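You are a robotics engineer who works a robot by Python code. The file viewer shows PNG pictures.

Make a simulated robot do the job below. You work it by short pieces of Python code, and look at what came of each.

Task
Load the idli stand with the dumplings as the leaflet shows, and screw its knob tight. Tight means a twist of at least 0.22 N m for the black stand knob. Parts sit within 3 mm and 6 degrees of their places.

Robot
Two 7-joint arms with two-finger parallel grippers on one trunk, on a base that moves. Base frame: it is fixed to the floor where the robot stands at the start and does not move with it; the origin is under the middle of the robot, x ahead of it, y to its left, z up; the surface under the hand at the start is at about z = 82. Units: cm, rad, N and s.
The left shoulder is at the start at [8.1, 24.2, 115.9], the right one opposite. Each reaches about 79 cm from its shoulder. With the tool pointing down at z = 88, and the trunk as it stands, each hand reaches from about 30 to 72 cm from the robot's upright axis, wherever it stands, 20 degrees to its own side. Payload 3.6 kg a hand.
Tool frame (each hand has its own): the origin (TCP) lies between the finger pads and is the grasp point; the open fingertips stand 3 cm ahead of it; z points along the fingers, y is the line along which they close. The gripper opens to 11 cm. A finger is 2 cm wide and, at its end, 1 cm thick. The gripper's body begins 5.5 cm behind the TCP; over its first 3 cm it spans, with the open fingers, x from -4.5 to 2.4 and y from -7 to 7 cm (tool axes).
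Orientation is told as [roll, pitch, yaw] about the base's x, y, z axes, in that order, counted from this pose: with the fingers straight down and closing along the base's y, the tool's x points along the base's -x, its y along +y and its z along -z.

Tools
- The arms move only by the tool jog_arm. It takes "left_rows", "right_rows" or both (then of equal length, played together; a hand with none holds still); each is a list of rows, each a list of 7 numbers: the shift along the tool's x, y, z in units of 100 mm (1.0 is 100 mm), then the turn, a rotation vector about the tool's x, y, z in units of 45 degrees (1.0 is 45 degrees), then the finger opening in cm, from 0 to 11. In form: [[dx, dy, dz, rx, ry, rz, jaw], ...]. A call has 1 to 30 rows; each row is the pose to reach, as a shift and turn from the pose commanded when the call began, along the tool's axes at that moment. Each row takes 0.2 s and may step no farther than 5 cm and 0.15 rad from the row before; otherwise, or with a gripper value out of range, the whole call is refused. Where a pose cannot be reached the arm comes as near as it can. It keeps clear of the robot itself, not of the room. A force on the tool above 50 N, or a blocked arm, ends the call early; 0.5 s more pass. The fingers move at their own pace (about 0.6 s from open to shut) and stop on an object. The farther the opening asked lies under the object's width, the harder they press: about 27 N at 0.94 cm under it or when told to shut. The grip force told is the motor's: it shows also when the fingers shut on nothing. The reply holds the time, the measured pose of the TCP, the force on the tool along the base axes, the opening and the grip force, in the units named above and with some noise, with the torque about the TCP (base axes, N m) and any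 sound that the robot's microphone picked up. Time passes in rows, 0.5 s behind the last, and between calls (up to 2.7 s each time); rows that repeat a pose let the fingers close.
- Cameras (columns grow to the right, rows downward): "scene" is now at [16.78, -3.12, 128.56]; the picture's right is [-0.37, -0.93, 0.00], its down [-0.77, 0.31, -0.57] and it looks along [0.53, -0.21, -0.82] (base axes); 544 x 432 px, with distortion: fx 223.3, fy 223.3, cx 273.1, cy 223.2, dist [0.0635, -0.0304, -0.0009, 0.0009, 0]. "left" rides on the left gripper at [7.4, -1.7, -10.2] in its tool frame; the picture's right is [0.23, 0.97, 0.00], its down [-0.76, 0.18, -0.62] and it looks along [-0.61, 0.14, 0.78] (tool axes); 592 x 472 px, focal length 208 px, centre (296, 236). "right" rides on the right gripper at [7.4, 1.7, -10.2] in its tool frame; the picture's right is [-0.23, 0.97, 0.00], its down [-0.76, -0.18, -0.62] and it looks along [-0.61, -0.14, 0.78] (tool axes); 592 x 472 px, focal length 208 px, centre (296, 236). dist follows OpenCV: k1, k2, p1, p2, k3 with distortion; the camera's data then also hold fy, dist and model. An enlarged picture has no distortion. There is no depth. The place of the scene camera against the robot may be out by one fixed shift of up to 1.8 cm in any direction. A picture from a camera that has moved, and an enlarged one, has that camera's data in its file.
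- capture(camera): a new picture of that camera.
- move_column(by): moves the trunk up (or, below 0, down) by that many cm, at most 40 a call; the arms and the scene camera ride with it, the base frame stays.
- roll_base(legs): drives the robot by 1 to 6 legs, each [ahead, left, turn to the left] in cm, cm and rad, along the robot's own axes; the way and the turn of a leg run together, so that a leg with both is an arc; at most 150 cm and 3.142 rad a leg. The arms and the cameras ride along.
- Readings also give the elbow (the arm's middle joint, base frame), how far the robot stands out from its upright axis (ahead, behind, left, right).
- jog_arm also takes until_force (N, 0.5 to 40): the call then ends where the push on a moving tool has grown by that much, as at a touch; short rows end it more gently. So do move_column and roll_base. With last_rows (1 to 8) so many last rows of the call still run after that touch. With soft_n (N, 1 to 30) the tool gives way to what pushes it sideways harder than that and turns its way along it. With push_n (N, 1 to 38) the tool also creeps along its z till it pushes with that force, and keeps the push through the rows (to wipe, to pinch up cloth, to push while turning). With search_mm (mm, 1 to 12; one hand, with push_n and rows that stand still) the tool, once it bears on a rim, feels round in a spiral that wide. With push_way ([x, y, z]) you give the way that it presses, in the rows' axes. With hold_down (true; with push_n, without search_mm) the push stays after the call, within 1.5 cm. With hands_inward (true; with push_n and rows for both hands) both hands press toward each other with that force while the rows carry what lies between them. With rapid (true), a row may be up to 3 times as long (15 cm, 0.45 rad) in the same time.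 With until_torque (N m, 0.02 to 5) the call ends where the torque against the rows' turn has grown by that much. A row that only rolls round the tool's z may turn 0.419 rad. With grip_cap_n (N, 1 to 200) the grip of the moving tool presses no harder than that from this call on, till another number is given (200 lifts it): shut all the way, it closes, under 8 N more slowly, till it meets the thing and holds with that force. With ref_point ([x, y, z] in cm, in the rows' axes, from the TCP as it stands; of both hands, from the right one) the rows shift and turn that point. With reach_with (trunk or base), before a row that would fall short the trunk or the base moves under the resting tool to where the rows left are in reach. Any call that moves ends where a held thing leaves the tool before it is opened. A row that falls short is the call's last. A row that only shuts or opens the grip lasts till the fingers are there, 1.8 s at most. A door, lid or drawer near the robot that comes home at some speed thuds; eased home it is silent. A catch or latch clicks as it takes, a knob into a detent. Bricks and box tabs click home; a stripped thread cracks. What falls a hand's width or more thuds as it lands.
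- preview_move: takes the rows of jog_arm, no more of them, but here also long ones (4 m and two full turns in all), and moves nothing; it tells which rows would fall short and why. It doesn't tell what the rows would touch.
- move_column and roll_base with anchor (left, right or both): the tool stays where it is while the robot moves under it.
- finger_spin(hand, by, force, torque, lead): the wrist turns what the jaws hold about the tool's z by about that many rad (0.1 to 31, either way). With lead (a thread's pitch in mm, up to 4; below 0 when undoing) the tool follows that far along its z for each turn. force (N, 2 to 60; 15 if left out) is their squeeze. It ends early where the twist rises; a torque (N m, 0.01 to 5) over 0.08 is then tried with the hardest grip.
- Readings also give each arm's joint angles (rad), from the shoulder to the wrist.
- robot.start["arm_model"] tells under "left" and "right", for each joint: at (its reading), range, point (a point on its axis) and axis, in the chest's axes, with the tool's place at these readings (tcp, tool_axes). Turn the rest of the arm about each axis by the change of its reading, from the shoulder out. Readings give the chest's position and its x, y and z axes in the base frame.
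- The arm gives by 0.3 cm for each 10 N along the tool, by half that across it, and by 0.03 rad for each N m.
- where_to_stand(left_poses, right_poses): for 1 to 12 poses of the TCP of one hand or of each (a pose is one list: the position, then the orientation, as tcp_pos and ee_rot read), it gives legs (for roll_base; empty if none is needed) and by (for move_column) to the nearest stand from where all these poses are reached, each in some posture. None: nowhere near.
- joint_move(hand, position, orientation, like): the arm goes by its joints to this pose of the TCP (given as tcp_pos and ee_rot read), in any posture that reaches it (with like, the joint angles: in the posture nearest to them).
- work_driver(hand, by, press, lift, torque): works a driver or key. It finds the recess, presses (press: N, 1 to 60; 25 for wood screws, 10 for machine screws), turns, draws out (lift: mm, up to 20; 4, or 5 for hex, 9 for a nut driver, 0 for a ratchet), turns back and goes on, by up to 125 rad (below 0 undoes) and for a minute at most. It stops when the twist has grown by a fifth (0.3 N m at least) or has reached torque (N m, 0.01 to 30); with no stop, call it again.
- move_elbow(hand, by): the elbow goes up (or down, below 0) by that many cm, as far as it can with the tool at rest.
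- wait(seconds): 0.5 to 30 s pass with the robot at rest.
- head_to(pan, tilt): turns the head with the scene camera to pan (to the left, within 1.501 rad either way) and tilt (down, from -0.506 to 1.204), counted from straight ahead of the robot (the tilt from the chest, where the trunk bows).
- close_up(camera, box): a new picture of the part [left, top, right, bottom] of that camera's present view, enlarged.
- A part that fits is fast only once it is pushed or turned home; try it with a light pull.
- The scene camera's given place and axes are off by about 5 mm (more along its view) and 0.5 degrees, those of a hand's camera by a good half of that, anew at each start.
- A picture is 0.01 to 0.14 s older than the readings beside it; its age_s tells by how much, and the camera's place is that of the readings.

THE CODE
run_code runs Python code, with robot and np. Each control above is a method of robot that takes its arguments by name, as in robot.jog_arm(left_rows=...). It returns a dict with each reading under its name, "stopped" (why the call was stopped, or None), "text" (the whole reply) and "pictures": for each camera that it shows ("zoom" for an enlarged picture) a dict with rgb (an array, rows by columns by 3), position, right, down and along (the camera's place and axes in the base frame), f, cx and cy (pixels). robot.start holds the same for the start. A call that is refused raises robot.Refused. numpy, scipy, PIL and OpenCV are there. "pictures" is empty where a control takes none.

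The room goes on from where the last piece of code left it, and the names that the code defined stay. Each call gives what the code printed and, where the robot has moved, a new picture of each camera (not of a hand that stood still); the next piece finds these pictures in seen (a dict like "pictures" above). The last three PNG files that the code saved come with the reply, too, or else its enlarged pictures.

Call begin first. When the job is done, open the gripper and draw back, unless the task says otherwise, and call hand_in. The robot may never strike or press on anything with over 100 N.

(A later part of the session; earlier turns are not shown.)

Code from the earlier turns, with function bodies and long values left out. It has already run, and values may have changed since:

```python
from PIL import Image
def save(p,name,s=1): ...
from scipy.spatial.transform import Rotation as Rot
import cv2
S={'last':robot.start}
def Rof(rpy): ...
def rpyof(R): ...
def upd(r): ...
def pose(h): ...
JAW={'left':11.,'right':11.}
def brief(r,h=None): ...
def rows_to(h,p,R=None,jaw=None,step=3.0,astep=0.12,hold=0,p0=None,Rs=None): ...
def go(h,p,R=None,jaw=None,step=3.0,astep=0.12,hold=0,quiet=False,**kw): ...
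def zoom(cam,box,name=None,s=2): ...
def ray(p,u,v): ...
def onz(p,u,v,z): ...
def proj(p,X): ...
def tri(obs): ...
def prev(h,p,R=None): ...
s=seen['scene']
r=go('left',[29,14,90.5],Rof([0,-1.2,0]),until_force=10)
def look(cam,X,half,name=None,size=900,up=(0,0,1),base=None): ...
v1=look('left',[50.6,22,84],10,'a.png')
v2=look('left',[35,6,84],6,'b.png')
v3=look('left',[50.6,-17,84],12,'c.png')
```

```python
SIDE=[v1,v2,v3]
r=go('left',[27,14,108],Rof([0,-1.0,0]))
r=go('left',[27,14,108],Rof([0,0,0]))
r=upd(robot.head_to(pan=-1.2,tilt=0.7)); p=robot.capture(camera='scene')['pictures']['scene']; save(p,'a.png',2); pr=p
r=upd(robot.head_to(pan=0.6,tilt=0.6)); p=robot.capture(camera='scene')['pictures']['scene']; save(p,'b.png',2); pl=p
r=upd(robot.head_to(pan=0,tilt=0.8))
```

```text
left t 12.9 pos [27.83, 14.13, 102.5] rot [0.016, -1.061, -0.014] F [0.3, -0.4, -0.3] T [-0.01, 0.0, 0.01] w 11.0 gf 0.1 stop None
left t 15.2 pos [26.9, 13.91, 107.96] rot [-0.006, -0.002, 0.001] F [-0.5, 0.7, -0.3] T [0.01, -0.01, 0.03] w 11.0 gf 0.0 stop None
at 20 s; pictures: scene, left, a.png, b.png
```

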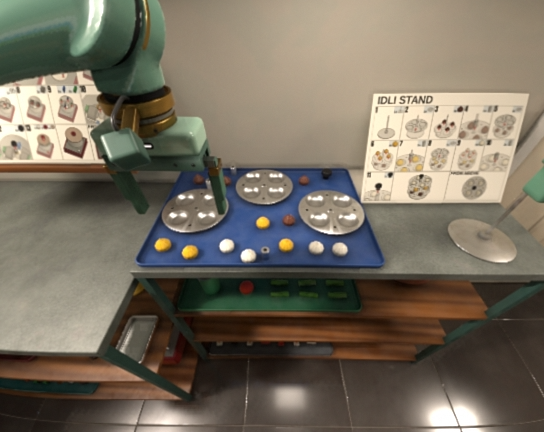

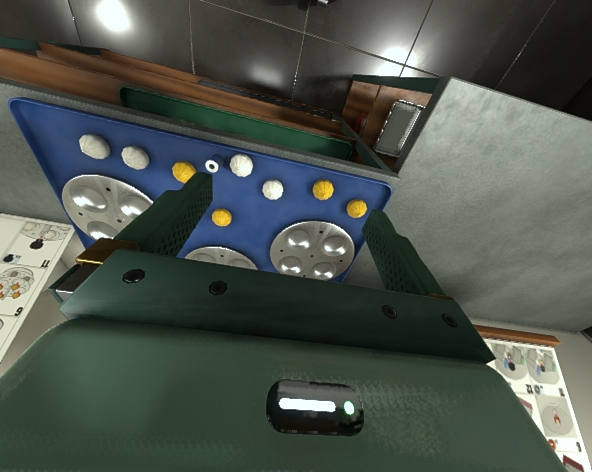

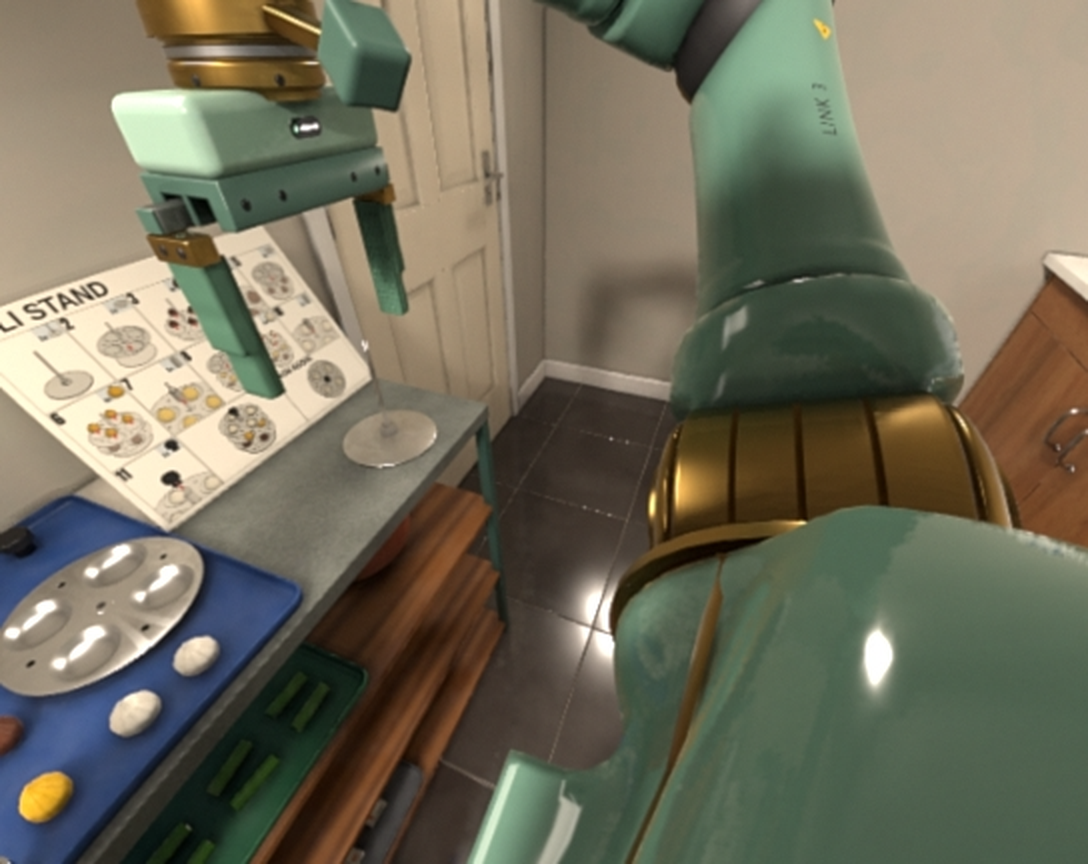

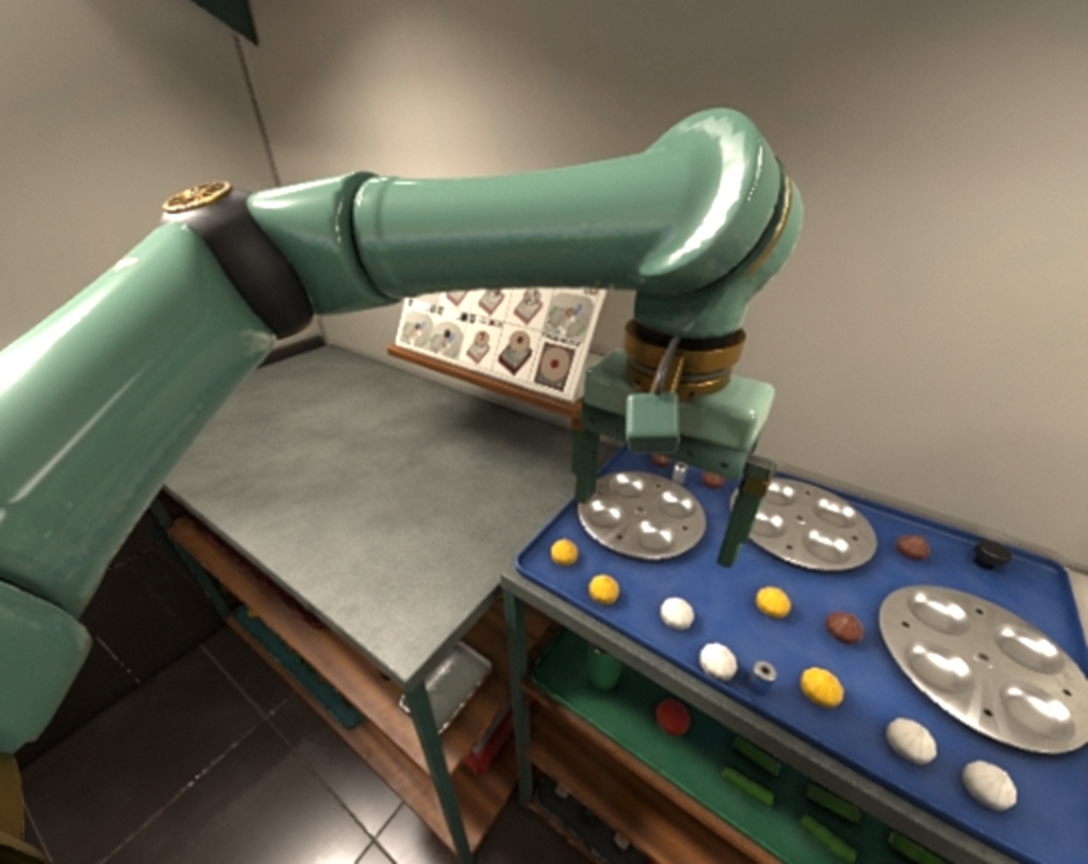

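```python
print(onz(pr,272,188,0),onz(pr,335,198,0),onz(pr,523,130,90))
AM=robot.start['arm_model']
def fkc(h,q):
    m=AM[h]; T=np.eye(4); pts=[]
    for i in range(7):
        a=np.array(m['axis'][i]); a=a/np.linalg.norm(a); p=np.array(m['point'][i])
        pts.append((T@np.r_[p,1])[:3])
        Ri=Rot.from_rotvec(a*(q[i]-m['at'][i])).as_matrix(); Ti=np.eye(4); Ti[:3,:3]=Ri; Ti[:3,3]=p-Ri@p
        T=T@Ti
    return (T@np.r_[m['tcp'],1])[:3],T[:3,:3]@np.array(m['tool_axes']).T,np.array(pts)
def fk(h,q,r=None):
    r=r or S['last']; C=np.array(r['chest axes']).T; c=np.array(r['chest position'])
    p,R,pts=fkc(h,q); return c+C@p,C@R,pts@C.T+c
for h in ['left','right']:
    p,R,pts=fk(h,S['last'][h+'_joint angles']); print(p,rpyof(R),pose(h)[0]); print(pts)
from scipy.optimize import least_squares
def ik(h,p,R,q0,r=None,w=0.05):
    lo,hi=np.array(AM[h]['range']).T
    def f(q):
        pp,RR,_=fk(h,q,r); return np.r_[pp-p,20*Rot.from_matrix(RR@R.T).as_rotvec(),w*(q-q0)]
    s=least_squares(f,np.clip(q0,lo+.02,hi-.02),bounds=(lo+.01,hi-.01)); return s.x,np.linalg.norm(s.fun[:6])
ql=np.array(S['last']['left_joint angles']); print(ql)
for q0 in [[2.3,.9,-1.6,2,1.2,-2.3,-1.3],[2.3,.9,-1.6,2,-1.95,2.3,1.8]]:
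    q,e=ik('right',np.array([22,-25,110.]),Rof([0,0,np.pi/2]),np.array(q0)); print(q,e); print(fk('right',q)[2])
```

```text
[  75.55 -210.02    0.  ] [   6.94 -215.62    0.  ] [ -81.92 -174.12   90.  ]
[ 26.85  14.01 108.11] [-0.01 -0.01  0.  ] [ 26.9   13.91 107.95]
[[-10.49  17.45 115.7 ]
 [-10.56  24.25 115.7 ]
 [ -3.34  29.8  117.87]
 [ 15.15  40.39 123.46]
 [ 20.66  32.63 125.17]
 [ 26.74  14.11 127.11]
 [ 26.77  14.08 121.61]]
[ 17.92 -29.94 118.5 ] [ 0.   -0.    0.01] [ 18.01 -29.92 118.43]
[[-10.16 -17.29 115.69]
 [-10.09 -24.09 115.69]
 [ -8.43 -32.2  120.06]
 [ -2.16 -49.97 131.47]
 [  5.34 -44.73 134.61]
 [ 17.91 -29.99 137.5 ]
 [ 17.91 -29.97 132.  ]]
[ 2.04  0.62 -1.56  1.87  2.53 -2.04  1.94]
[ 2.51  0.98 -2.02  2.11  2.62 -1.88  0.07] 0.0002876004522505868
[[-10.16 -17.29 115.69]
 [-10.09 -24.09 115.69]
 [ -6.29 -31.85 119.3 ]
 [  5.03 -48.45 128.33]
 [ 12.   -41.84 129.41]
 [ 21.99 -25.   129.  ]
 [ 21.99 -25.   123.5 ]]
[ 2.16  1.03 -1.6   2.11 -1.97  2.16  1.93] 6.162778475075224e-05
[[-10.16 -17.29 115.69]
 [-10.09 -24.09 115.69]
 [ -5.61 -32.07 117.65]
 [  7.16 -49.16 123.16]
 [ 13.52 -42.35 125.71]
 [ 22.   -25.   129.  ]
 [ 21.99 -25.   123.5 ]]
at 20 s; pictures: none, as the robot has not moved
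```

```python
def extra(r):
    keys=('time_s','left_tcp','left_ee','left_wrist','left_torque','left_grip','left_joint a','left_elbow','right_tcp','right_ee','right_wrist','right_torque','right_grip','right_joint a','right_elbow','trunk travel','robot x','stands out','chest ','head pan','left joints allow','right joints allow')
    ls=[l for l in r['text'].split('\n') if not l.startswith(keys)]
    if ls: print('  >>',' | '.join(ls))
def go(h,p,R=None,jaw=None,step=3.0,astep=0.12,hold=0,quiet=False,fix=0,**kw):
    if jaw is not None: JAW[h]=jaw
    if R is None: R=pose(h)[1]
    for k in range(4):
        rows=rows_to(h,p,R,jaw,step,astep,hold)
        r=upd(robot.jog_arm(**{h+'_rows':rows[:30]},**kw)); extra(r)
        if len(rows)<=30 or r['stopped']: break
    for k in range(fix):
        if r['stopped']: break
        r=upd(robot.wait(seconds=0.5))
        pp,RR=pose(h)
        if np.linalg.norm(pp-p)<0.06 and Rot.from_matrix(RR.T@R).magnitude()<0.005: break
        r=upd(robot.jog_arm(**{h+'_rows':rows_to(h,p,R,jaw,step,astep,1)},**kw)); extra(r)
    if not quiet: brief(r,h)
    return r
try:
    r=upd(robot.joint_move(hand='right',position=[20,-30,114],orientation=[0,0,np.pi/2],like=[2.51,.98,-2.02,2.11,2.62,-1.88,.07])); print(r['text'])
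except robot.Refused as e: print(e)
```

```text
time_s: 26.6
left_tcp_pos: [26.9, 13.91, 107.96]
left_ee_rot: [-0.006, -0.004, 0.001]
left_wrist_force: [0.5, -0.1, 0.6]
left_torque: [-0.02, 0.05, 0.02]
left_grip_width: 11.0
left_grip_force: 0.1
left_joint angles: [2.025, 0.623, -1.562, 1.873, 2.522, -2.039, 1.936]
left_elbow: [14.67, 40.38, 123.45]
right_tcp_pos: [20.09, -30.05, 113.98]
right_ee_rot: [0.003, -0.001, 1.574]
right_wrist_force: [-0.9, -0.4, 0.6]
right_torque: [-0.01, 0.0, 0.01]
right_grip_width: 11.0
right_grip_force: 0.0
right_joint angles: [2.667, 1.119, -2.061, 2.089, 2.794, -2.105, 0.061]
right_elbow: [0.6, -51.06, 127.45]
trunk travel left (down, up): [-27.4, 48.9]
robot x, y, heading: [-18.39, -0.29, 0.013]
stands out: [51.0, 30.4, 46.0, 58.4]
chest position: [-12.32, 0.02, 116.34]
chest axes: [[0.9854, 0.0095, -0.1702], [-0.0096, 1.0, 0.0001], [0.1701, 0.0016, 0.9854]]
head pan, tilt: [0.002, 0.799]
at 27 s; pictures: scene, right
```

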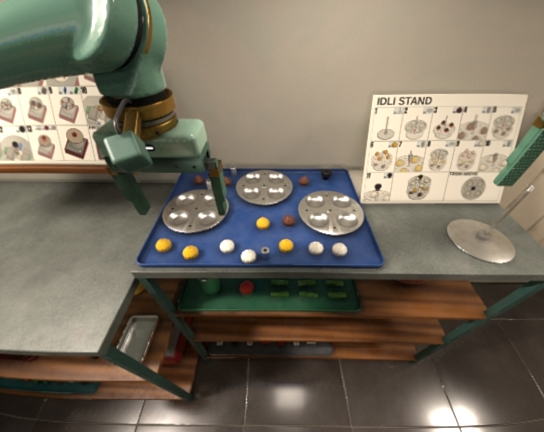

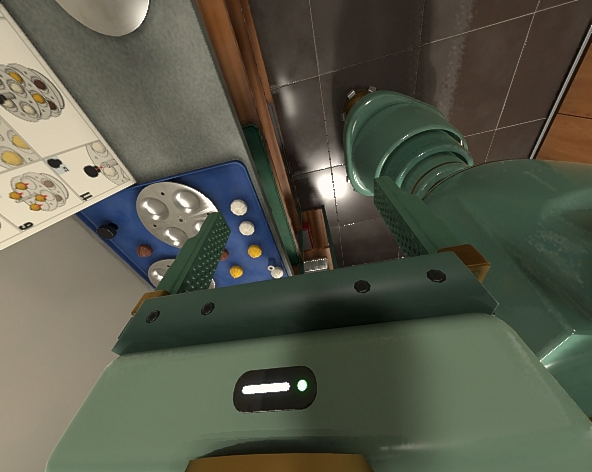

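```python
def base_to(x,y,th=0.0,**kw):
    bx,by,bt=S['last']['robot x, y, heading']
    d=np.array([x-bx,y-by]); c,s=np.cos(bt),np.sin(bt)
    r=upd(robot.roll_base(legs=[[float(c*d[0]+s*d[1]),float(-s*d[0]+c*d[1]),float(th-bt)]],**kw)); extra(r)
    print('base',r['robot x, y, heading'],r['stopped']); return r
base_to(-3,-2)
go('left',[48,12,102],Rof([0,0,0]),fix=1)
def ortho(cam,C,half,name=None,size=800,base=None,z=None):
    """top view on plane z=C[2]; picture up = +x, left = +y"""
    b=base if base is not None else robot.capture(camera=cam)['pictures'][cam]
    C=np.array(C,float)
    if z is None:
        cs=proj(b,C+half*np.array([[np.cos(a),np.sin(a),0] for a in np.arange(0,6.28,.3)]))
        H,W=b['rgb'].shape[:2]
        lo=np.clip(cs.min(0),0,[W-12,H-12]); hi=np.clip(cs.max(0),lo+10,[W-1,H-1])
        z=zoom(cam,[lo[0],lo[1],hi[0],hi[1]])
    zc=cal(cam,z)
    uu,vv=np.meshgrid(np.arange(size),np.arange(size)); s=2*half/size
    pts=np.stack([C[0]-(vv-size/2)*s,C[1]-(uu-size/2)*s,np.full(uu.shape,C[2])],-1)
    m=proj(zc,pts).astype(np.float32)
    o=dict(rgb=cv2.remap(np.asarray(z['rgb']).astype(np.uint8),m[...,0],m[...,1],cv2.INTER_CUBIC),C=C,s=s,size=size,z=z,zc=zc,cam=cam)
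    if name: save(o,name)
    return o
def oxy(o,u,v): return np.array([o['C'][0]-(v-o['size']/2)*o['s'],o['C'][1]-(u-o['size']/2)*o['s'],o['C'][2]])
def ouv(o,X): X=np.array(X); return np.stack([o['size']/2-(X[...,1]-o['C'][1])/o['s'],o['size']/2-(X[...,0]-o['C'][0])/o['s']],-1)
CAL={'left':np.zeros(6),'right':np.zeros(6),'scene':np.zeros(6)}; SHIFT=np.zeros(3)
def cal(cam,p,x=None):
    if p.get('cal'): return p
    x=CAL[cam] if x is None else x
    A=np.array([p['right'],p['down'],p['along']]).T
    A2=A@Rot.from_rotvec(x[3:]).as_matrix()
    q=dict(p); q['position']=np.array(p['position'])+A@x[:3]+(SHIFT if cam=='scene' else 0); q['right'],q['down'],q['along']=A2.T; q['cal']=True
    return q
o=ortho('left',[50.6,23.4,83.8],11,'a.png'); o2=ortho('scene',[50.6,-17.1,83.8],11,'b.png')
```

```text
base [-3.57, -2.04, -0.008] None
left t 31.5 pos [47.97, 11.83, 102.12] rot [-0.005, 0.001, 0.005] F [0.2, 0.2, 0.5] T [0.04, 0.02, 0.02] w 11.0 gf 0.0 stop None
at 32 s; pictures: scene, right, left, a.png, b.png
```

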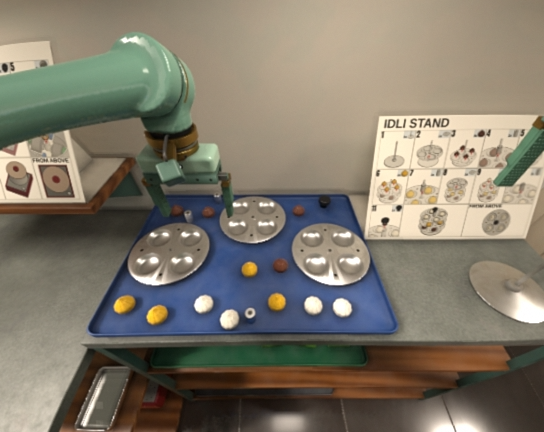

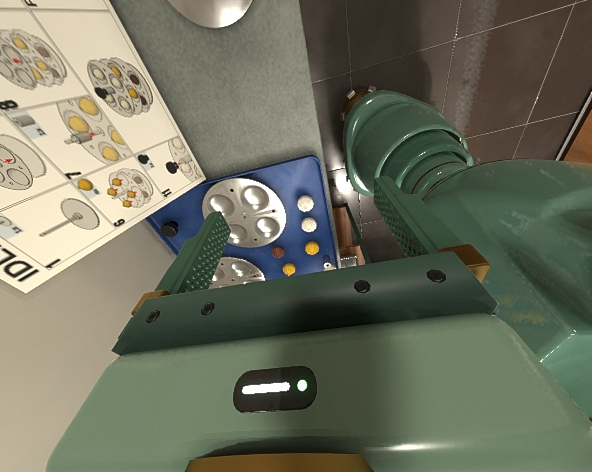

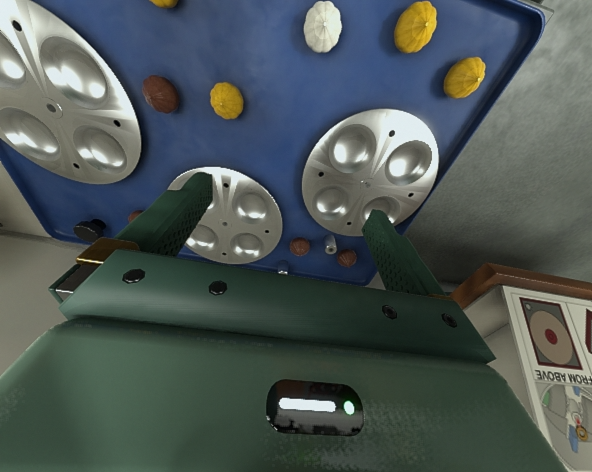

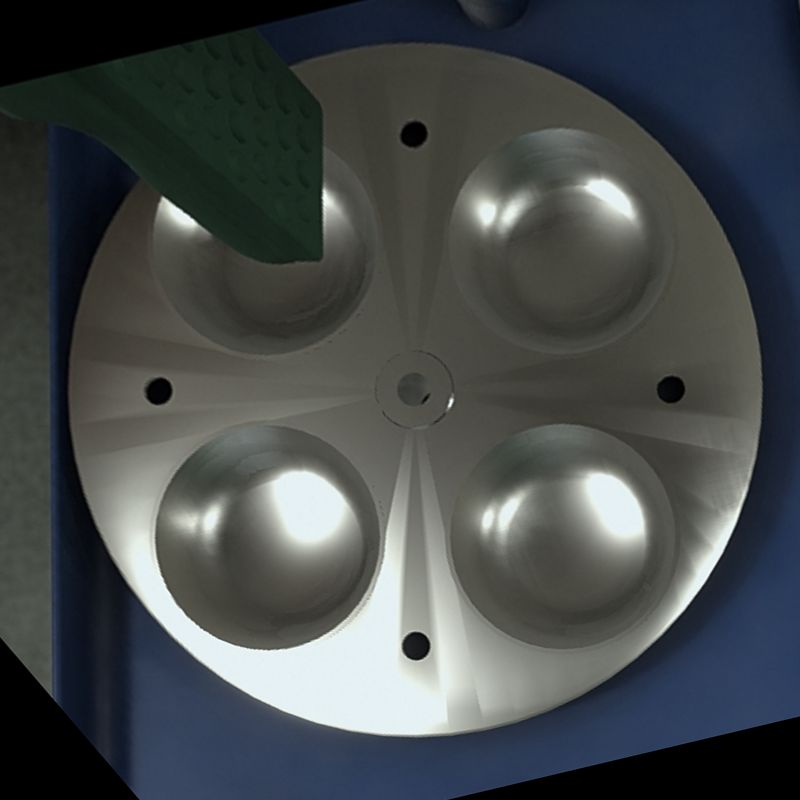

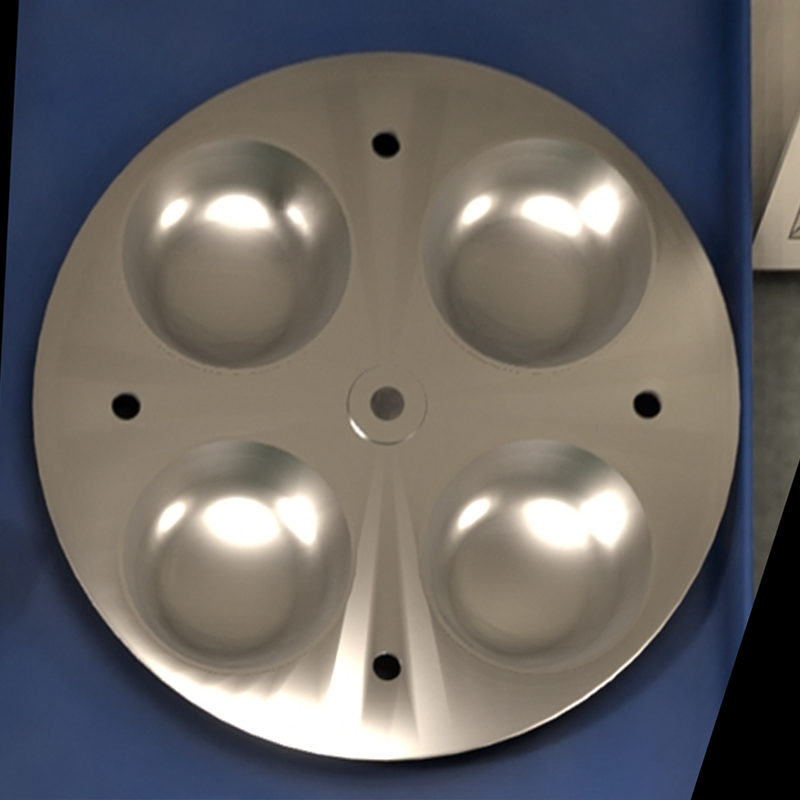

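```python
from scipy import ndimage as ndi
PL={'L':np.array([50.8,23.0,83.8]),'M':np.array([62,3.5,83.8]),'R':np.array([50.5,-16.9,83.8])}
def vents(o,dia=0.75):
    g=o['rgb'].astype(float).mean(-1); d=dia/o['s']
    bg=ndi.grey_closing(ndi.gaussian_filter(g,1.5),size=(int(d*1.7),int(d*1.7)))
    m=(ndi.gaussian_filter(g,1)<0.6*bg)&(bg>30)
    lab,n=ndi.label(m); out=[]
    for i,sl in enumerate(ndi.find_objects(lab)):
        yy,xx=np.nonzero(lab[sl]==i+1); A=len(yy)
        if not 0.55<A/(np.pi*d*d/4)<1.5: continue
        ev=np.linalg.eigvalsh(np.cov(xx,yy))
        if ev[1]/ev[0]>1.6: continue
        out.append(oxy(o,xx.mean()+sl[1].start,yy.mean()+sl[0].start))
    return out
OBS=[]
def collect(cam):
    b=robot.capture(camera=cam)['pictures'][cam]; H,W=b['rgb'].shape[:2]; n=0
    for k,C in PL.items():
        if (C-b['position'])@b['along']<8: continue
        uv=proj(b,C)
        if not(-20<uv[0]<W+20 and -20<uv[1]<(H if cam=='scene' else 300)): continue
        o=ortho(cam,C,9.5,base=b,size=600)
        for X in vents(o):
            for j in range(4):
                E=C+7.05*np.array([np.cos(j*np.pi/2),np.sin(j*np.pi/2),0])
                if np.linalg.norm(X-E)<1.5:
                    z={kk:vv for kk,vv in o['z'].items() if kk!='rgb'}
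                    OBS.append((cam,z,k+str(j),proj(o['zc'],X),S['last']['time_s'])); n+=1
    print(cam,'obs',n)
collect('left'); collect('scene')
for p,rpy in [([50,22,98],[0,0,0]),([58,5,100],[0,0,0]),([52,20,100],[0,0,-.8]),([50,15,100],[0,0,-1.57]),([55,-2,102],[0,0,-1.57]),([58,12,101],[0,0,-2.3]),([58,14,101],[0,0.0,-3.0]),([52,14,100],[0,0.4,-1.57]),([50,16,99],[0,-0.3,-0.5])]:
    go('left',p,Rof(rpy),quiet=True); r=upd(robot.wait(seconds=0.6)); brief(r,'left'); collect('left')
save(robot.capture(camera='left')['pictures']['left'],'a.png')
```

```text
left obs 10
scene obs 11
left t 33.4 pos [50.06, 22.04, 98.1] rot [0.002, 0.003, 0.002] F [-0.1, 0.0, -0.4] T [0.0, -0.02, 0.03] w 11.0 gf 0.2 stop None
left obs 6
left t 35.8 pos [57.76, 4.85, 99.9] rot [0.002, 0.001, 0.002] F [0.3, 0.4, 0.3] T [0.0, -0.03, 0.03] w 11.0 gf 0.0 stop None
left obs 8
left t 38.3 pos [52.3, 20.08, 100.03] rot [0.001, -0.004, -0.803] F [0.6, 0.3, -0.4] T [-0.04, 0.01, -0.02] w 11.0 gf 0.1 stop None
left obs 7
left t 40.7 pos [50.0, 15.01, 99.92] rot [-0.001, -0.003, -1.577] F [0.9, -0.1, -0.3] T [0.02, 0.01, 0.02] w 11.0 gf 0.1 stop None
left obs 5
left t 43.6 pos [55.14, -1.84, 102.25] rot [0.003, 0.003, -1.566] F [0.5, -0.1, 0.2] T [0.03, -0.01, 0.0] w 11.0 gf 0.0 stop None
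left obs 6
left t 46.0 pos [58.05, 11.76, 100.94] rot [-0.003, 0.003, -2.299] F [0.3, -0.6, -0.4] T [0.04, -0.06, 0.01] w 11.0 gf 0.1 stop None
left obs 8
left t 48.1 pos [57.95, 13.96, 100.74] rot [0.003, -0.005, -3.002] F [0.7, -1.3, 0.6] T [-0.02, -0.04, 0.04] w 11.0 gf 0.0 stop None
left obs 10
left t 51.7 pos [51.89, 14.2, 100.16] rot [0.004, 0.401, -1.566] F [-0.5, 0.5, -0.1] T [-0.01, 0.01, 0.01] w 11.0 gf 0.0 stop None
left obs 5
left t 54.9 pos [49.95, 15.87, 98.93] rot [-0.001, -0.302, -0.503] F [-0.4, -0.6, 0.4] T [0.02, -0.02, 0.0] w 11.0 gf 0.0 stop None
left obs 10
at 55 s; pictures: scene, left, a.png
```

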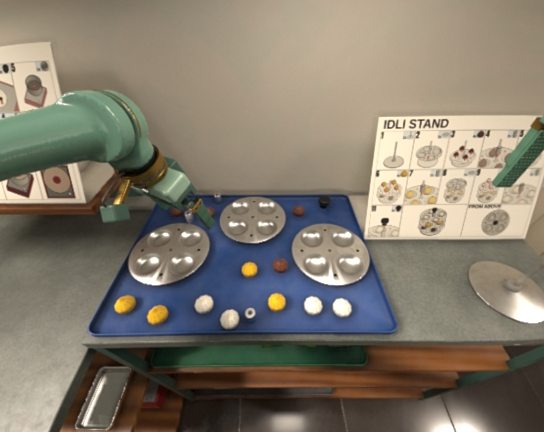

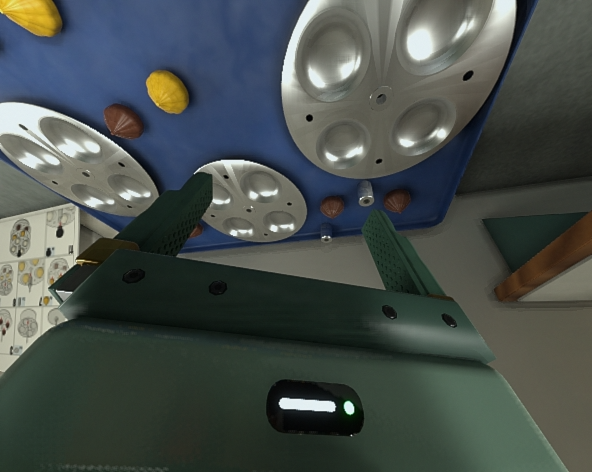

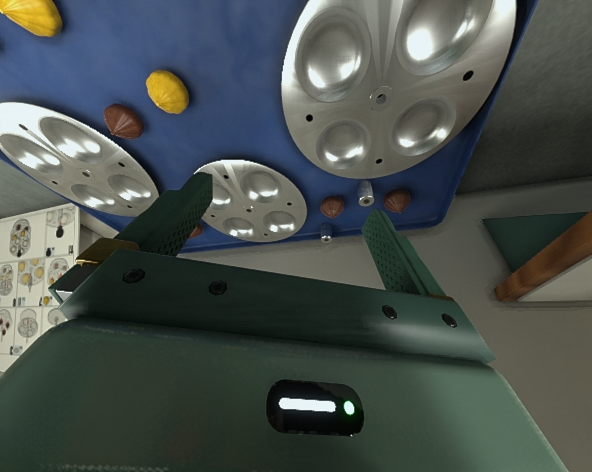

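```python
go('left',[42,26,106],Rof([0,0,-1.2]),quiet=True)
for p,rpy in [([44,-18,106],[0,0,1.57]),([48,-10,99],[0,0,1.57]),([54,0,101],[0,0,1.57]),([56,-6,101],[0,0,2.3]),([56,-4,101],[0,0,3.0]),([50,-8,100],[0,0,2.0]),([50,-10,100],[0,0,.8]),([53,-14,98],[0,0,0]),([58,-2,100],[0,0,0]),([50,-10,99],[0,-0.3,0.5]),([50,-8,100],[0,0.4,1.57])]:
    go('right',p,Rof(rpy),quiet=True); r=upd(robot.wait(seconds=0.6)); brief(r,'right'); collect('right')
go('right',[42,-28,108],Rof([0,0,1.3]),quiet=True)
for pan,tilt in [(0,1.0),(.4,.9),(-.4,.9),(0,.8)]:
    upd(robot.head_to(pan=pan,tilt=tilt)); upd(robot.wait(seconds=.5)); collect('scene')
names=sorted(set(o[2] for o in OBS))
def res(x):
    global SHIFT
    c={'left':x[0:6],'right':x[6:12],'scene':x[12:18]}; SHIFT=x[18:21]; pts=x[21:].reshape(-1,3); out=[]
    for cam,z,n,uv,t in OBS:
        o,d=ray(cal(cam,z,c[cam]),*uv); X=pts[names.index(n)]
        out.append(np.cross(X-o,d))
    return np.r_[np.concatenate(out)/0.05, x[[0,1,2,6,7,8,12,13,14]]/0.4, x[[3,4,5,9,10,11,15,16,17]]/0.008,x[18:21]/1.0]
x0=np.r_[np.zeros(21),np.concatenate([PL[n[0]]+7.05*np.array([np.cos(int(n[1])*np.pi/2),np.sin(int(n[1])*np.pi/2),0]) for n in names])]
s=least_squares(res,x0,loss='soft_l1'); x=s.x; rr=res(x)[:3*len(OBS)].reshape(-1,3)*.05
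CAL={'left':x[0:6],'right':x[6:12],'scene':x[12:18]}
with np.printoptions(precision=4): print(CAL,SHIFT)
V=dict(zip(names,x[21:].reshape(-1,3)))
for n in names: print(n,V[n])
for cam in CAL: e=np.linalg.norm(rr[[o[0]==cam for o in OBS]],axis=1); print(cam,len(e),np.sqrt((e**2).mean()),e.max())
```

```text
right t 59.7 pos [43.91, -17.79, 105.94] rot [-0.002, -0.005, 1.57] F [-0.7, -0.1, 0.3] T [-0.03, -0.01, 0.01] w 11.0 gf 0.0 stop None
right obs 6
right t 61.7 pos [48.2, -10.17, 98.76] rot [0.001, 0.006, 1.572] F [-0.1, 0.5, 0.4] T [0.01, 0.0, 0.0] w 11.0 gf 0.0 stop None
right obs 6
right t 63.7 pos [53.89, -0.14, 101.15] rot [-0.002, 0.0, 1.571] F [0.5, 0.0, 0.1] T [0.03, 0.0, -0.02] w 11.0 gf 0.1 stop None
right obs 7
right t 66.2 pos [55.99, -5.96, 101.11] rot [0.001, -0.002, 2.297] F [0.0, 0.1, -0.2] T [0.07, 0.01, 0.01] w 11.0 gf 0.1 stop None
right obs 8
right t 68.9 pos [56.03, -3.98, 100.97] rot [0.003, 0.0, 2.998] F [-1.3, -1.2, 0.2] T [-0.02, 0.0, -0.01] w 11.0 gf 0.1 stop None
right obs 11
right t 71.8 pos [49.95, -8.09, 99.96] rot [-0.002, 0.0, 2.005] F [-0.2, 0.1, -0.6] T [0.01, 0.01, 0.0] w 11.0 gf 0.0 stop None
right obs 5
right t 75.1 pos [50.08, -10.18, 100.06] rot [0.001, 0.001, 0.803] F [0.0, -0.2, 0.5] T [-0.03, -0.03, -0.04] w 11.0 gf 0.1 stop None
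right obs 7
right t 77.6 pos [53.06, -13.94, 97.85] rot [0.002, 0.001, -0.006] F [-0.2, -0.3, 0.2] T [-0.01, -0.02, 0.0] w 11.0 gf 0.1 stop None
right obs 6
right t 79.7 pos [57.64, -2.15, 100.33] rot [-0.001, 0.0, 0.0] F [-0.4, -1.0, -0.5] T [0.04, 0.03, -0.01] w 11.0 gf 0.0 stop None
right obs 10
right t 81.8 pos [50.01, -9.93, 98.65] rot [-0.001, -0.3, 0.504] F [-1.0, 0.5, 0.3] T [-0.02, 0.0, 0.01] w 11.0 gf 0.0 stop None
right obs 11
right t 85.1 pos [50.32, -7.8, 100.25] rot [-0.002, 0.395, 1.567] F [-0.3, -0.5, -0.1] T [-0.01, 0.0, 0.02] w 11.0 gf 0.1 stop None
right obs 5
scene obs 12
scene obs 12
scene obs 12
scene obs 12
{'left': array([ 0.1787, -0.0742,  0.3686,  0.0048,  0.0026, -0.0049]), 'right': array([-0.029 , -0.2433, -0.2151,  0.0003,  0.006 , -0.0008]), 'scene': array([ 0.3073, -0.0323, -0.0068, -0.0032, -0.0026, -0.0033])} [ 1.024  -0.4345 -1.1438]
L0 [57.78 23.23 83.53]
L1 [50.7  30.2  83.53]
L2 [43.75 23.09 83.58]
L3 [50.84 16.15 83.54]
M0 [69.75  3.32 83.52]
M1 [62.64 10.27 83.53]
M2 [55.7   3.2  83.55]
M3 [62.77 -3.75 83.56]
R0 [ 57.67 -16.94  83.57]
R1 [50.61 -9.99 83.58]
R2 [ 43.66 -17.05  83.55]
R3 [ 50.71 -24.01  83.57]
left 75 0.07551038613474045 0.13284190626246684
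right 82 0.21734977278066217 1.1116907852678684
scene 59 0.02336593060238341 0.046287661444563886
at 94 s; pictures: scene, right, left, 189_zoom.png, 190_zoom.png, 191_zoom.png
```

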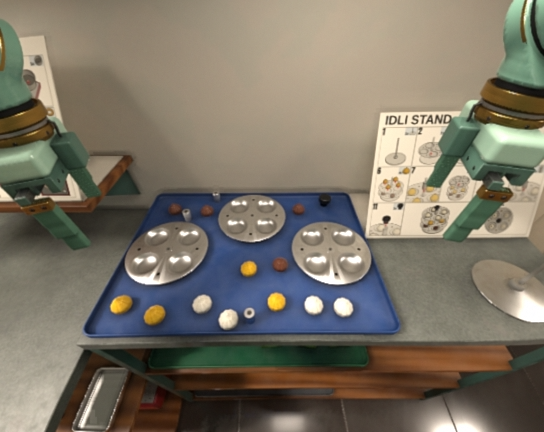

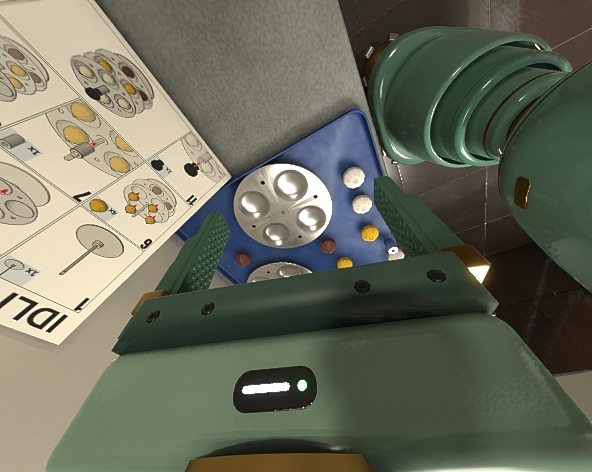

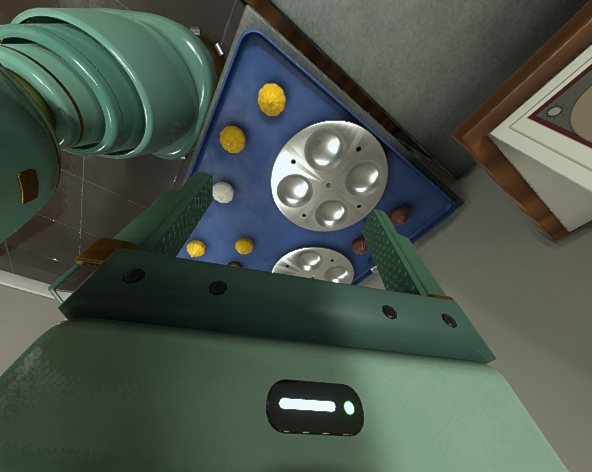

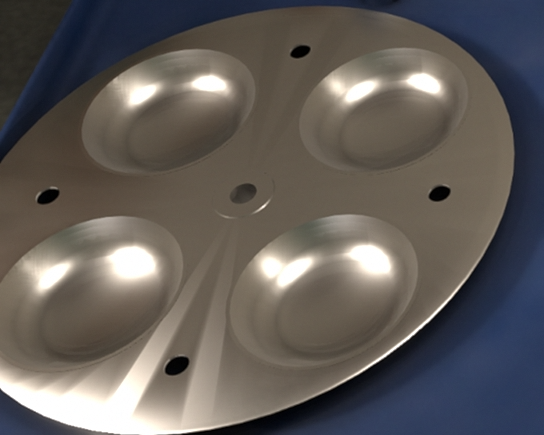

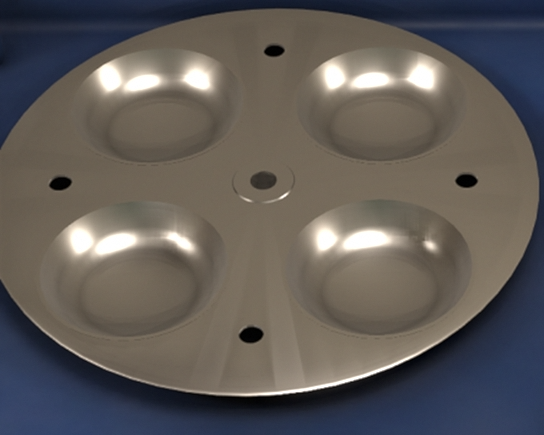

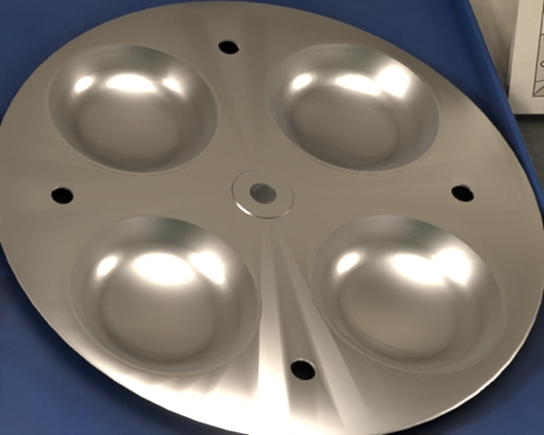

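```python
e=np.linalg.norm(rr,axis=1)
for t in sorted(set((o[4],o[0]) for o in OBS)): print(t,np.array([ee for ee,o in zip(e,OBS) if (o[4],o[0])==t]))
OBS=[o for o,ee in zip(OBS,e) if ee<0.25]
s=least_squares(res,x,loss='soft_l1'); x=s.x; rr=res(x)[:3*len(OBS)].reshape(-1,3)*.05
CAL={'left':x[0:6],'right':x[6:12],'scene':x[12:18]}
with np.printoptions(precision=4): print(CAL,SHIFT)
V=dict(zip(names,x[21:].reshape(-1,3)))
for k in 'LMR':
    PL[k]=np.mean([V[k+str(j)] for j in range(4)],0); d=V[k+'0']-V[k+'2']; d2=V[k+'1']-V[k+'3']; print(k,PL[k],np.degrees(np.arctan2(d[1],d[0])),np.linalg.norm(d),np.linalg.norm(d2))
for cam in CAL: e=np.linalg.norm(rr[[o[0]==cam for o in OBS]],axis=1); print(cam,len(e),np.sqrt((e**2).mean()),e.max())
oa=ortho('scene',[53,18,83.55],22,'a.png',size=1000); ob=ortho('scene',[53,-10,83.55],22,'b.png',size=1000)
```

```text
(31.5, 'left') [0.03 0.02 0.04 0.02 0.04 0.02 0.02 0.06 0.05 0.05]
(31.5, 'scene') [0.01 0.01 0.03 0.03 0.02 0.02 0.03 0.03 0.03 0.02 0.02]
(33.4, 'left') [0.04 0.03 0.05 0.06 0.04 0.04]
(35.8, 'left') [0.11 0.11 0.1  0.08 0.11 0.09 0.11 0.08]
(38.3, 'left') [0.1  0.1  0.07 0.09 0.11 0.08 0.04]
(40.7, 'left') [0.06 0.04 0.03 0.08 0.07]
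(43.6, 'left') [0.01 0.03 0.03 0.09 0.12 0.13]
(46.0, 'left') [0.05 0.07 0.04 0.08 0.07 0.08 0.08 0.07]
(48.1, 'left') [0.05 0.05 0.05 0.02 0.04 0.05 0.03 0.03 0.03 0.04]
(51.7, 'left') [0.08 0.07 0.1  0.1  0.05]
(54.9, 'left') [0.12 0.13 0.13 0.08 0.09 0.08 0.11 0.12 0.13 0.13]
(59.7, 'right') [0.03 0.03 0.02 0.03 0.01 0.02]
(61.7, 'right') [0.12 0.09 0.13 0.11 0.12 1.07]
(63.7, 'right') [0.09 0.05 0.08 0.05 0.06 0.08 0.07]
(66.2, 'right') [0.1  0.09 0.08 0.03 0.05 0.02 0.01 0.04]
(68.9, 'right') [0.1  1.11 0.12 0.12 0.88 0.08 0.12 0.13 0.14 0.14 0.14]
(71.8, 'right') [0.09 0.07 0.09 0.1  0.07]
(75.1, 'right') [0.07 0.14 0.11 0.13 0.14 0.11 0.12]
(77.6, 'right') [0.11 0.09 0.15 0.17 0.12 0.13]
(79.7, 'right') [0.09 0.08 0.1  0.13 0.11 0.12 0.15 0.17 0.15 0.15]
(81.8, 'right') [0.02 0.05 0.03 0.03 0.07 0.08 0.05 0.06 0.1  0.11 0.08]
(85.1, 'right') [0.02 0.03 0.04 0.05 0.05]
(88.8, 'scene') [0.03 0.04 0.01 0.02 0.04 0.04 0.03 0.03 0.03 0.04 0.04 0.05]
(90.6, 'scene') [0.01 0.01 0.01 0.01 0.01 0.02 0.02 0.02 0.   0.01 0.01 0.01]
(92.6, 'scene') [0.03 0.02 0.04 0.02 0.01 0.   0.02 0.01 0.01 0.01 0.01 0.01]
(94.4, 'scene') [0.02 0.02 0.03 0.03 0.   0.   0.01 0.02 0.03 0.03 0.02 0.02]
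{'left': array([ 0.1769, -0.073 ,  0.3683,  0.0048,  0.0027, -0.0048]), 'right': array([-0.0217, -0.2462, -0.2214,  0.0001,  0.0058, -0.0009]), 'scene': array([ 0.3046, -0.0317, -0.0084, -0.0032, -0.0026, -0.0032])} [ 1.0294 -0.43   -1.1464]
L [50.77 23.17 83.55] 0.5892423225471211 14.025985615704052 14.041931348429326
M [62.71  3.26 83.54] 0.48888513663717603 14.045309523003496 14.02532932091545
R [ 50.66 -16.99  83.57] 0.40983510022450953 14.000513960636674 14.017401747677125
left 75 0.07564883099897037 0.133854271258713
right 79 0.09593274636510647 0.17459752517069602
scene 59 0.02324047105241076 0.04426283401884769
at 94 s; pictures: a.png, b.png
```

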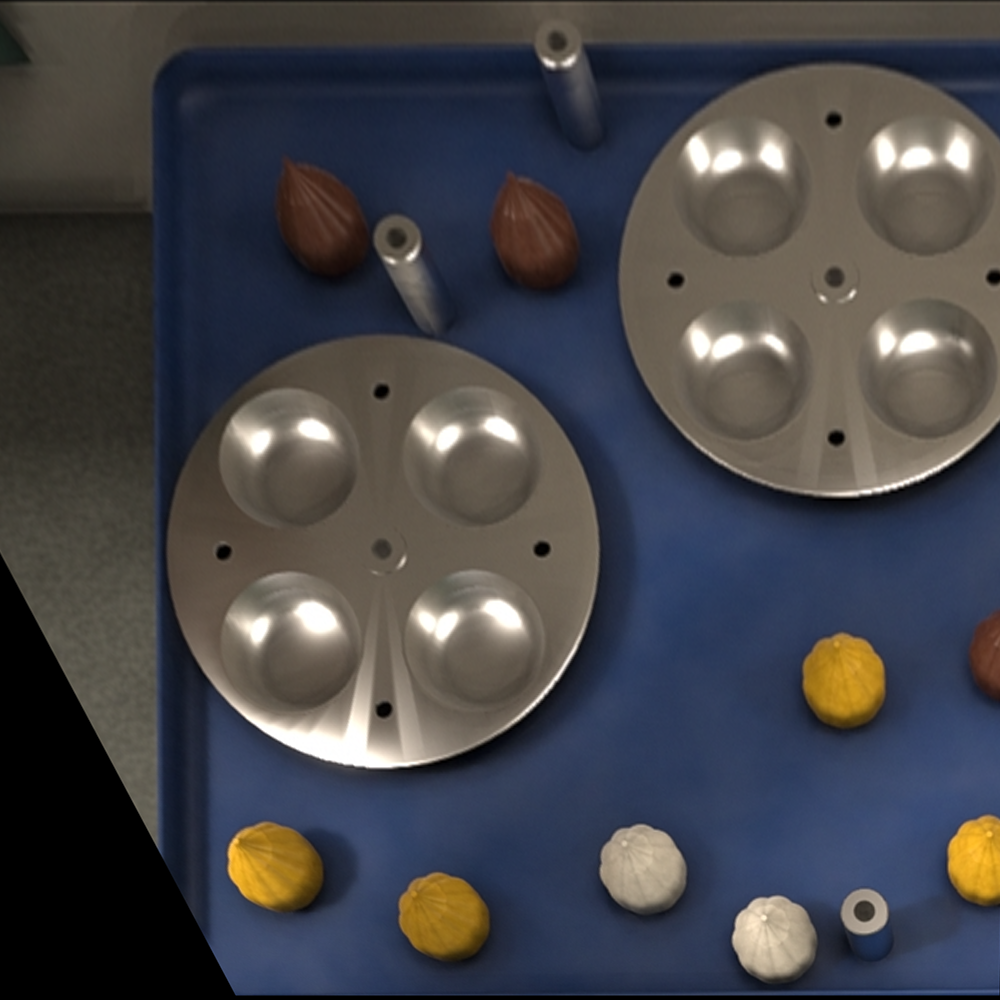

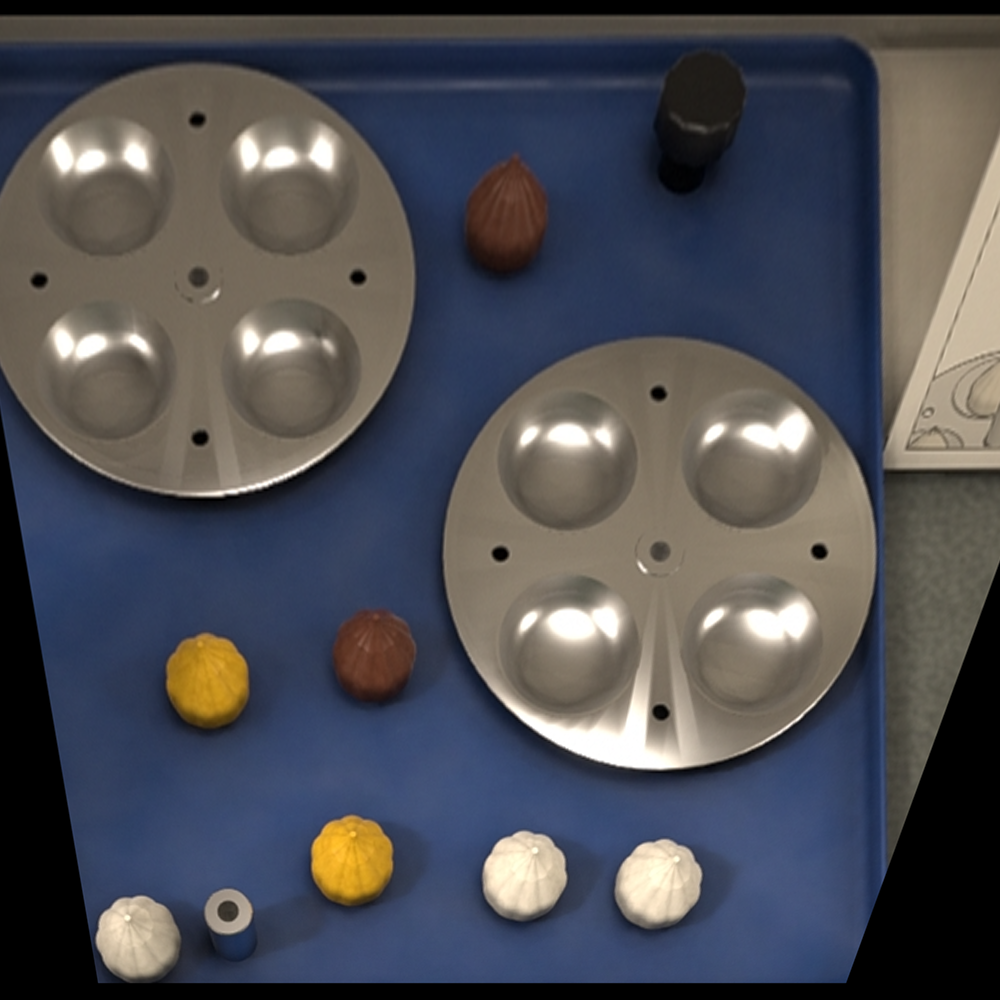

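```python
CAMT={'left':np.array([[0.23,0.97,0],[-0.76,0.18,-0.62],[-0.61,0.14,0.78]]).T}
A=Rof([0.001,-1.197,0.006])@CAMT['left']; 
def calv(v):
    Rc=Rot.from_rotvec(A@CAL['left'][3:]).as_matrix(); q=dict(v); q['position']=v['position']+A@CAL['left'][:3]
    for k in ['right','down','along']: q[k]=Rc@v[k]
    q['cal']=True; return q
s1,s2,s3=[calv(v) for v in SIDE]
def oobs(o,u,v): return (o['zc'],*proj(o['zc'],oxy(o,u,v)))
print('y2 tip',tri([oobs(oa,413,889),(s1,185,320)]))
print('w2 tip',tri([oobs(oa,765,916),(s2,499,229)]))
print('y3 tip',tri([oobs(oa,838,641),(s2,441,187)]))
print('b4 tip',tri([oobs(ob,376,614),(s2,731,182)]))
print('b3 tip',tri([oobs(ob,516,155),(s2,605,161)]))
print('b1 tip',tri([oobs(oa,286,160),(s1,464,257)]))
print('b2 tip',tri([oobs(oa,510,173),(s1,764,260)]))
print('y4 tip',tri([oobs(ob,353,833),(s3,374,325)]))
print('s3 top',tri([oobs(oa,865,911),(s2,783,247)]))
print('s2 top',tri([oobs(oa,397,237),(s1,585,270)]))
print('s1 top',tri([oobs(oa,557,40),(s1,839,264)]))
print('knob top',tri([oobs(ob,705,88),(s2,751,169)]))
def atx(p,u,v,X):
    o,d=ray(p,u,v); n=np.array([p['along'][0],p['along'][1],0]); t=(np.array(X)-o)@n/(d@n); return o+t*d
X,_=tri([oobs(oa,838,641),(s2,441,187)])
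print('y3 profile',[atx(s2,u,v,X) for u,v in [(351,295),(352,322),(378,349),(365,270)]])
X,_=tri([oobs(oa,765,916),(s2,499,229)])
print('w2 profile',[atx(s2,u,v,X) for u,v in [(355,410),(648,410),(362,385),(400,340),(440,295),(475,262)]])
X,_=tri([oobs(ob,376,614),(s2,731,182)])
print('b4 profile',[atx(s2,u,v,X) for u,v in [(650,278),(650,305),(672,331)]])
X,_=tri([oobs(oa,865,911),(s2,783,247)]); print('s3',[atx(s2,u,v,X) for u,v in [(705,300),(857,300)]])
X,_=tri([oobs(ob,705,88),(s2,751,169)]); print('knob',[atx(s2,u,v,X) for u,v in [(706,185),(796,185),(796,202),(777,215)]])
print('cup bottom',atx(s1,540,478,[45.2,19.1,0]), 'rim', atx(s1,500,430,[41.6,20.5,0]))
```

```text
y2 tip (array([34.93, 20.72, 85.71]), [0.08, 0.08])
w2 tip (array([33.85,  5.99, 85.76]), [0.11, 0.11])
y3 tip (array([45.32,  2.9 , 85.78]), [0.07, 0.07])
b4 tip (array([46.43, -4.42, 85.81]), [0.05, 0.05])
b3 tip (array([ 65.62, -10.27,  85.8 ]), [0.05, 0.05])
b1 tip (array([65.55, 26.04, 85.65]), [0.04, 0.04])
b2 tip (array([64.97, 16.63, 85.69]), [0.04, 0.04])
y4 tip (array([37.3 , -3.44, 85.82]), [0.08, 0.08])
s3 top (array([34.19,  1.8 , 85.44]), [0.08, 0.08])
s2 top (array([62.59, 21.53, 85.4 ]), [0.04, 0.04])
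s1 top (array([70.87, 14.75, 85.43]), [0.03, 0.03])
knob top (array([ 68.91, -18.33,  85.39]), [0.04, 0.04])
y3 profile [array([45.95,  4.71, 83.58]), array([45.94,  4.69, 83.02]), array([45.77,  4.18, 82.45]), array([45.85,  4.43, 84.1 ])]
w2 profile [array([34.46,  7.75, 83.54]), array([33.27,  4.3 , 83.56]), array([34.43,  7.67, 83.85]), array([34.27,  7.22, 84.42]), array([34.11,  6.76, 84.98]), array([33.98,  6.35, 85.39])]
b4 profile [array([47.02, -2.7 , 83.62]), array([47.02, -2.71, 82.99]), array([46.85, -3.21, 82.39])]
s3 [array([34.55,  2.84, 84.74]), array([33.88,  0.9 , 84.76])]
knob [array([ 69.51, -16.59,  84.75]), array([ 68.31, -20.05,  84.77]), array([ 68.3 , -20.08,  84.08]), array([ 68.55, -19.37,  83.55])]
cup bottom [45.29 18.8  82.23] rim [42.13 18.73 83.53]
at 94 s; pictures: none, as the robot has not moved
```

```python
def look(cam,X,half,name=None,size=900,up=(0,0,1),base=None):
    b=base if base is not None else robot.capture(camera=cam)['pictures'][cam]
    b=cal(cam,b)
    o=np.array(b['position']); X=np.array(X,float); a=X-o; D=np.linalg.norm(a); a/=D
    rt=np.cross(a,np.array(up,float)); rt/=np.linalg.norm(rt); dn=np.cross(a,rt)
    cs=np.array([proj(b,X+half*(i*rt+j*dn)) for i,j in [(-1,-.7),(1,-.7),(1,.7),(-1,.7),(0,-.8),(0,.8)]])
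    H,W=b['rgb'].shape[:2]
    lo=np.clip(cs.min(0),0,[W-12,H-12]); hi=np.clip(cs.max(0),lo+10,[W-1,H-1])
    z=cal(cam,zoom(cam,[lo[0],lo[1],hi[0],hi[1]]))
    w,h=size,int(size*.8); f=w/2/half*D
    v=dict(position=np.array(z['position']),along=a,right=rt,down=dn,f=f,cx=w/2,cy=h/2,cal=True)
    uu,vv=np.meshgrid(np.arange(w),np.arange(h))
    pts=v['position']+a+((uu-w/2)/f)[...,None]*rt+((vv-h/2)/f)[...,None]*dn
    m=proj(z,pts).astype(np.float32)
    v['rgb']=cv2.remap(np.asarray(z['rgb']).astype(np.uint8),m[...,0],m[...,1],cv2.INTER_CUBIC)
    if name: save(v,name)
    return v
def mark(v,pts,name,col=(255,0,0),lines=()):
    im=v['rgb'].copy()
    f=(lambda X:ouv(v,X)) if 'C' in v else (lambda X:proj(v,X))
    for X in pts:
        u=f(np.array(X,float)); cv2.drawMarker(im,(int(round(u[0])),int(round(u[1]))),col,cv2.MARKER_CROSS,9,1)
    for L in lines: cv2.polylines(im,[np.round(f(np.array(L,float))*8).astype(np.int32)],False,(0,255,0),1,cv2.LINE_AA,3)
    if name: Image.fromarray(im).save(name)
    return im
def circ(C,r,n=60): return np.array(C)+r*np.array([[np.cos(a),np.sin(a),0] for a in np.linspace(0,2*np.pi,n)])
DUMP=dict(b1=[65.55,26.04],b2=[64.97,16.63],b3=[65.62,-10.27],b4=[46.43,-4.42],y2=[34.93,20.72],y3=[45.32,2.9],y4=[37.3,-3.44],w2=[33.85,5.99])
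for n,o,u,v in [('y1',oa,238,843),('w1',oa,626,843),('w3',ob,534,850),('w4',ob,676,858)]: DUMP[n]=list(onz(*oobs(o,u,v),85.78)[:2])
SP=dict(s1=[70.87,14.75],s2=[62.59,21.53],s3=[34.19,1.8]); KN=[68.91,-18.33]; print(DUMP)
go('right',[42,-8,110],Rof([0,0,np.pi/2]),fix=1)
p,R=pose('right')
v=look('scene',p+[0,0,2],9,size=1000)
fl=lambda s,y:[p+R@np.array([x,s*y,z]) for x,z in [(-1,-5),(-1,3),(1,3),(1,-5)]]
mark(v,[p],'a.png',lines=[fl(1,5.5),fl(-1,5.5)])
v=look('right',p+R@np.array([0,5.5,1]),3.5,up=-R[:,2]); mark(v,[],'b.png',lines=[fl(1,5.5)])
```

```text
{'b1': [65.55, 26.04], 'b2': [64.97, 16.63], 'b3': [65.62, -10.27], 'b4': [46.43, -4.42], 'y2': [34.93, 20.72], 'y3': [45.32, 2.9], 'y4': [37.3, -3.44], 'w2': [33.85, 5.99], 'y1': [np.float64(36.841772245964584), np.float64(27.917162371371536)], 'w1': [np.float64(36.841978903159685), np.float64(11.694328280480747)], 'w3': [np.float64(36.54963897297546), np.float64(-11.065001429641285)], 'w4': [np.float64(36.2152858459865), np.float64(-17.001630934047025)]}
right t 97.4 pos [41.97, -8.26, 110.14] rot [-0.002, -0.001, 1.572] F [0.3, 0.0, 0.3] T [0.0, 0.01, 0.01] w 11.0 gf 0.2 stop None
at 97 s; pictures: scene, right, a.png, b.png
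```

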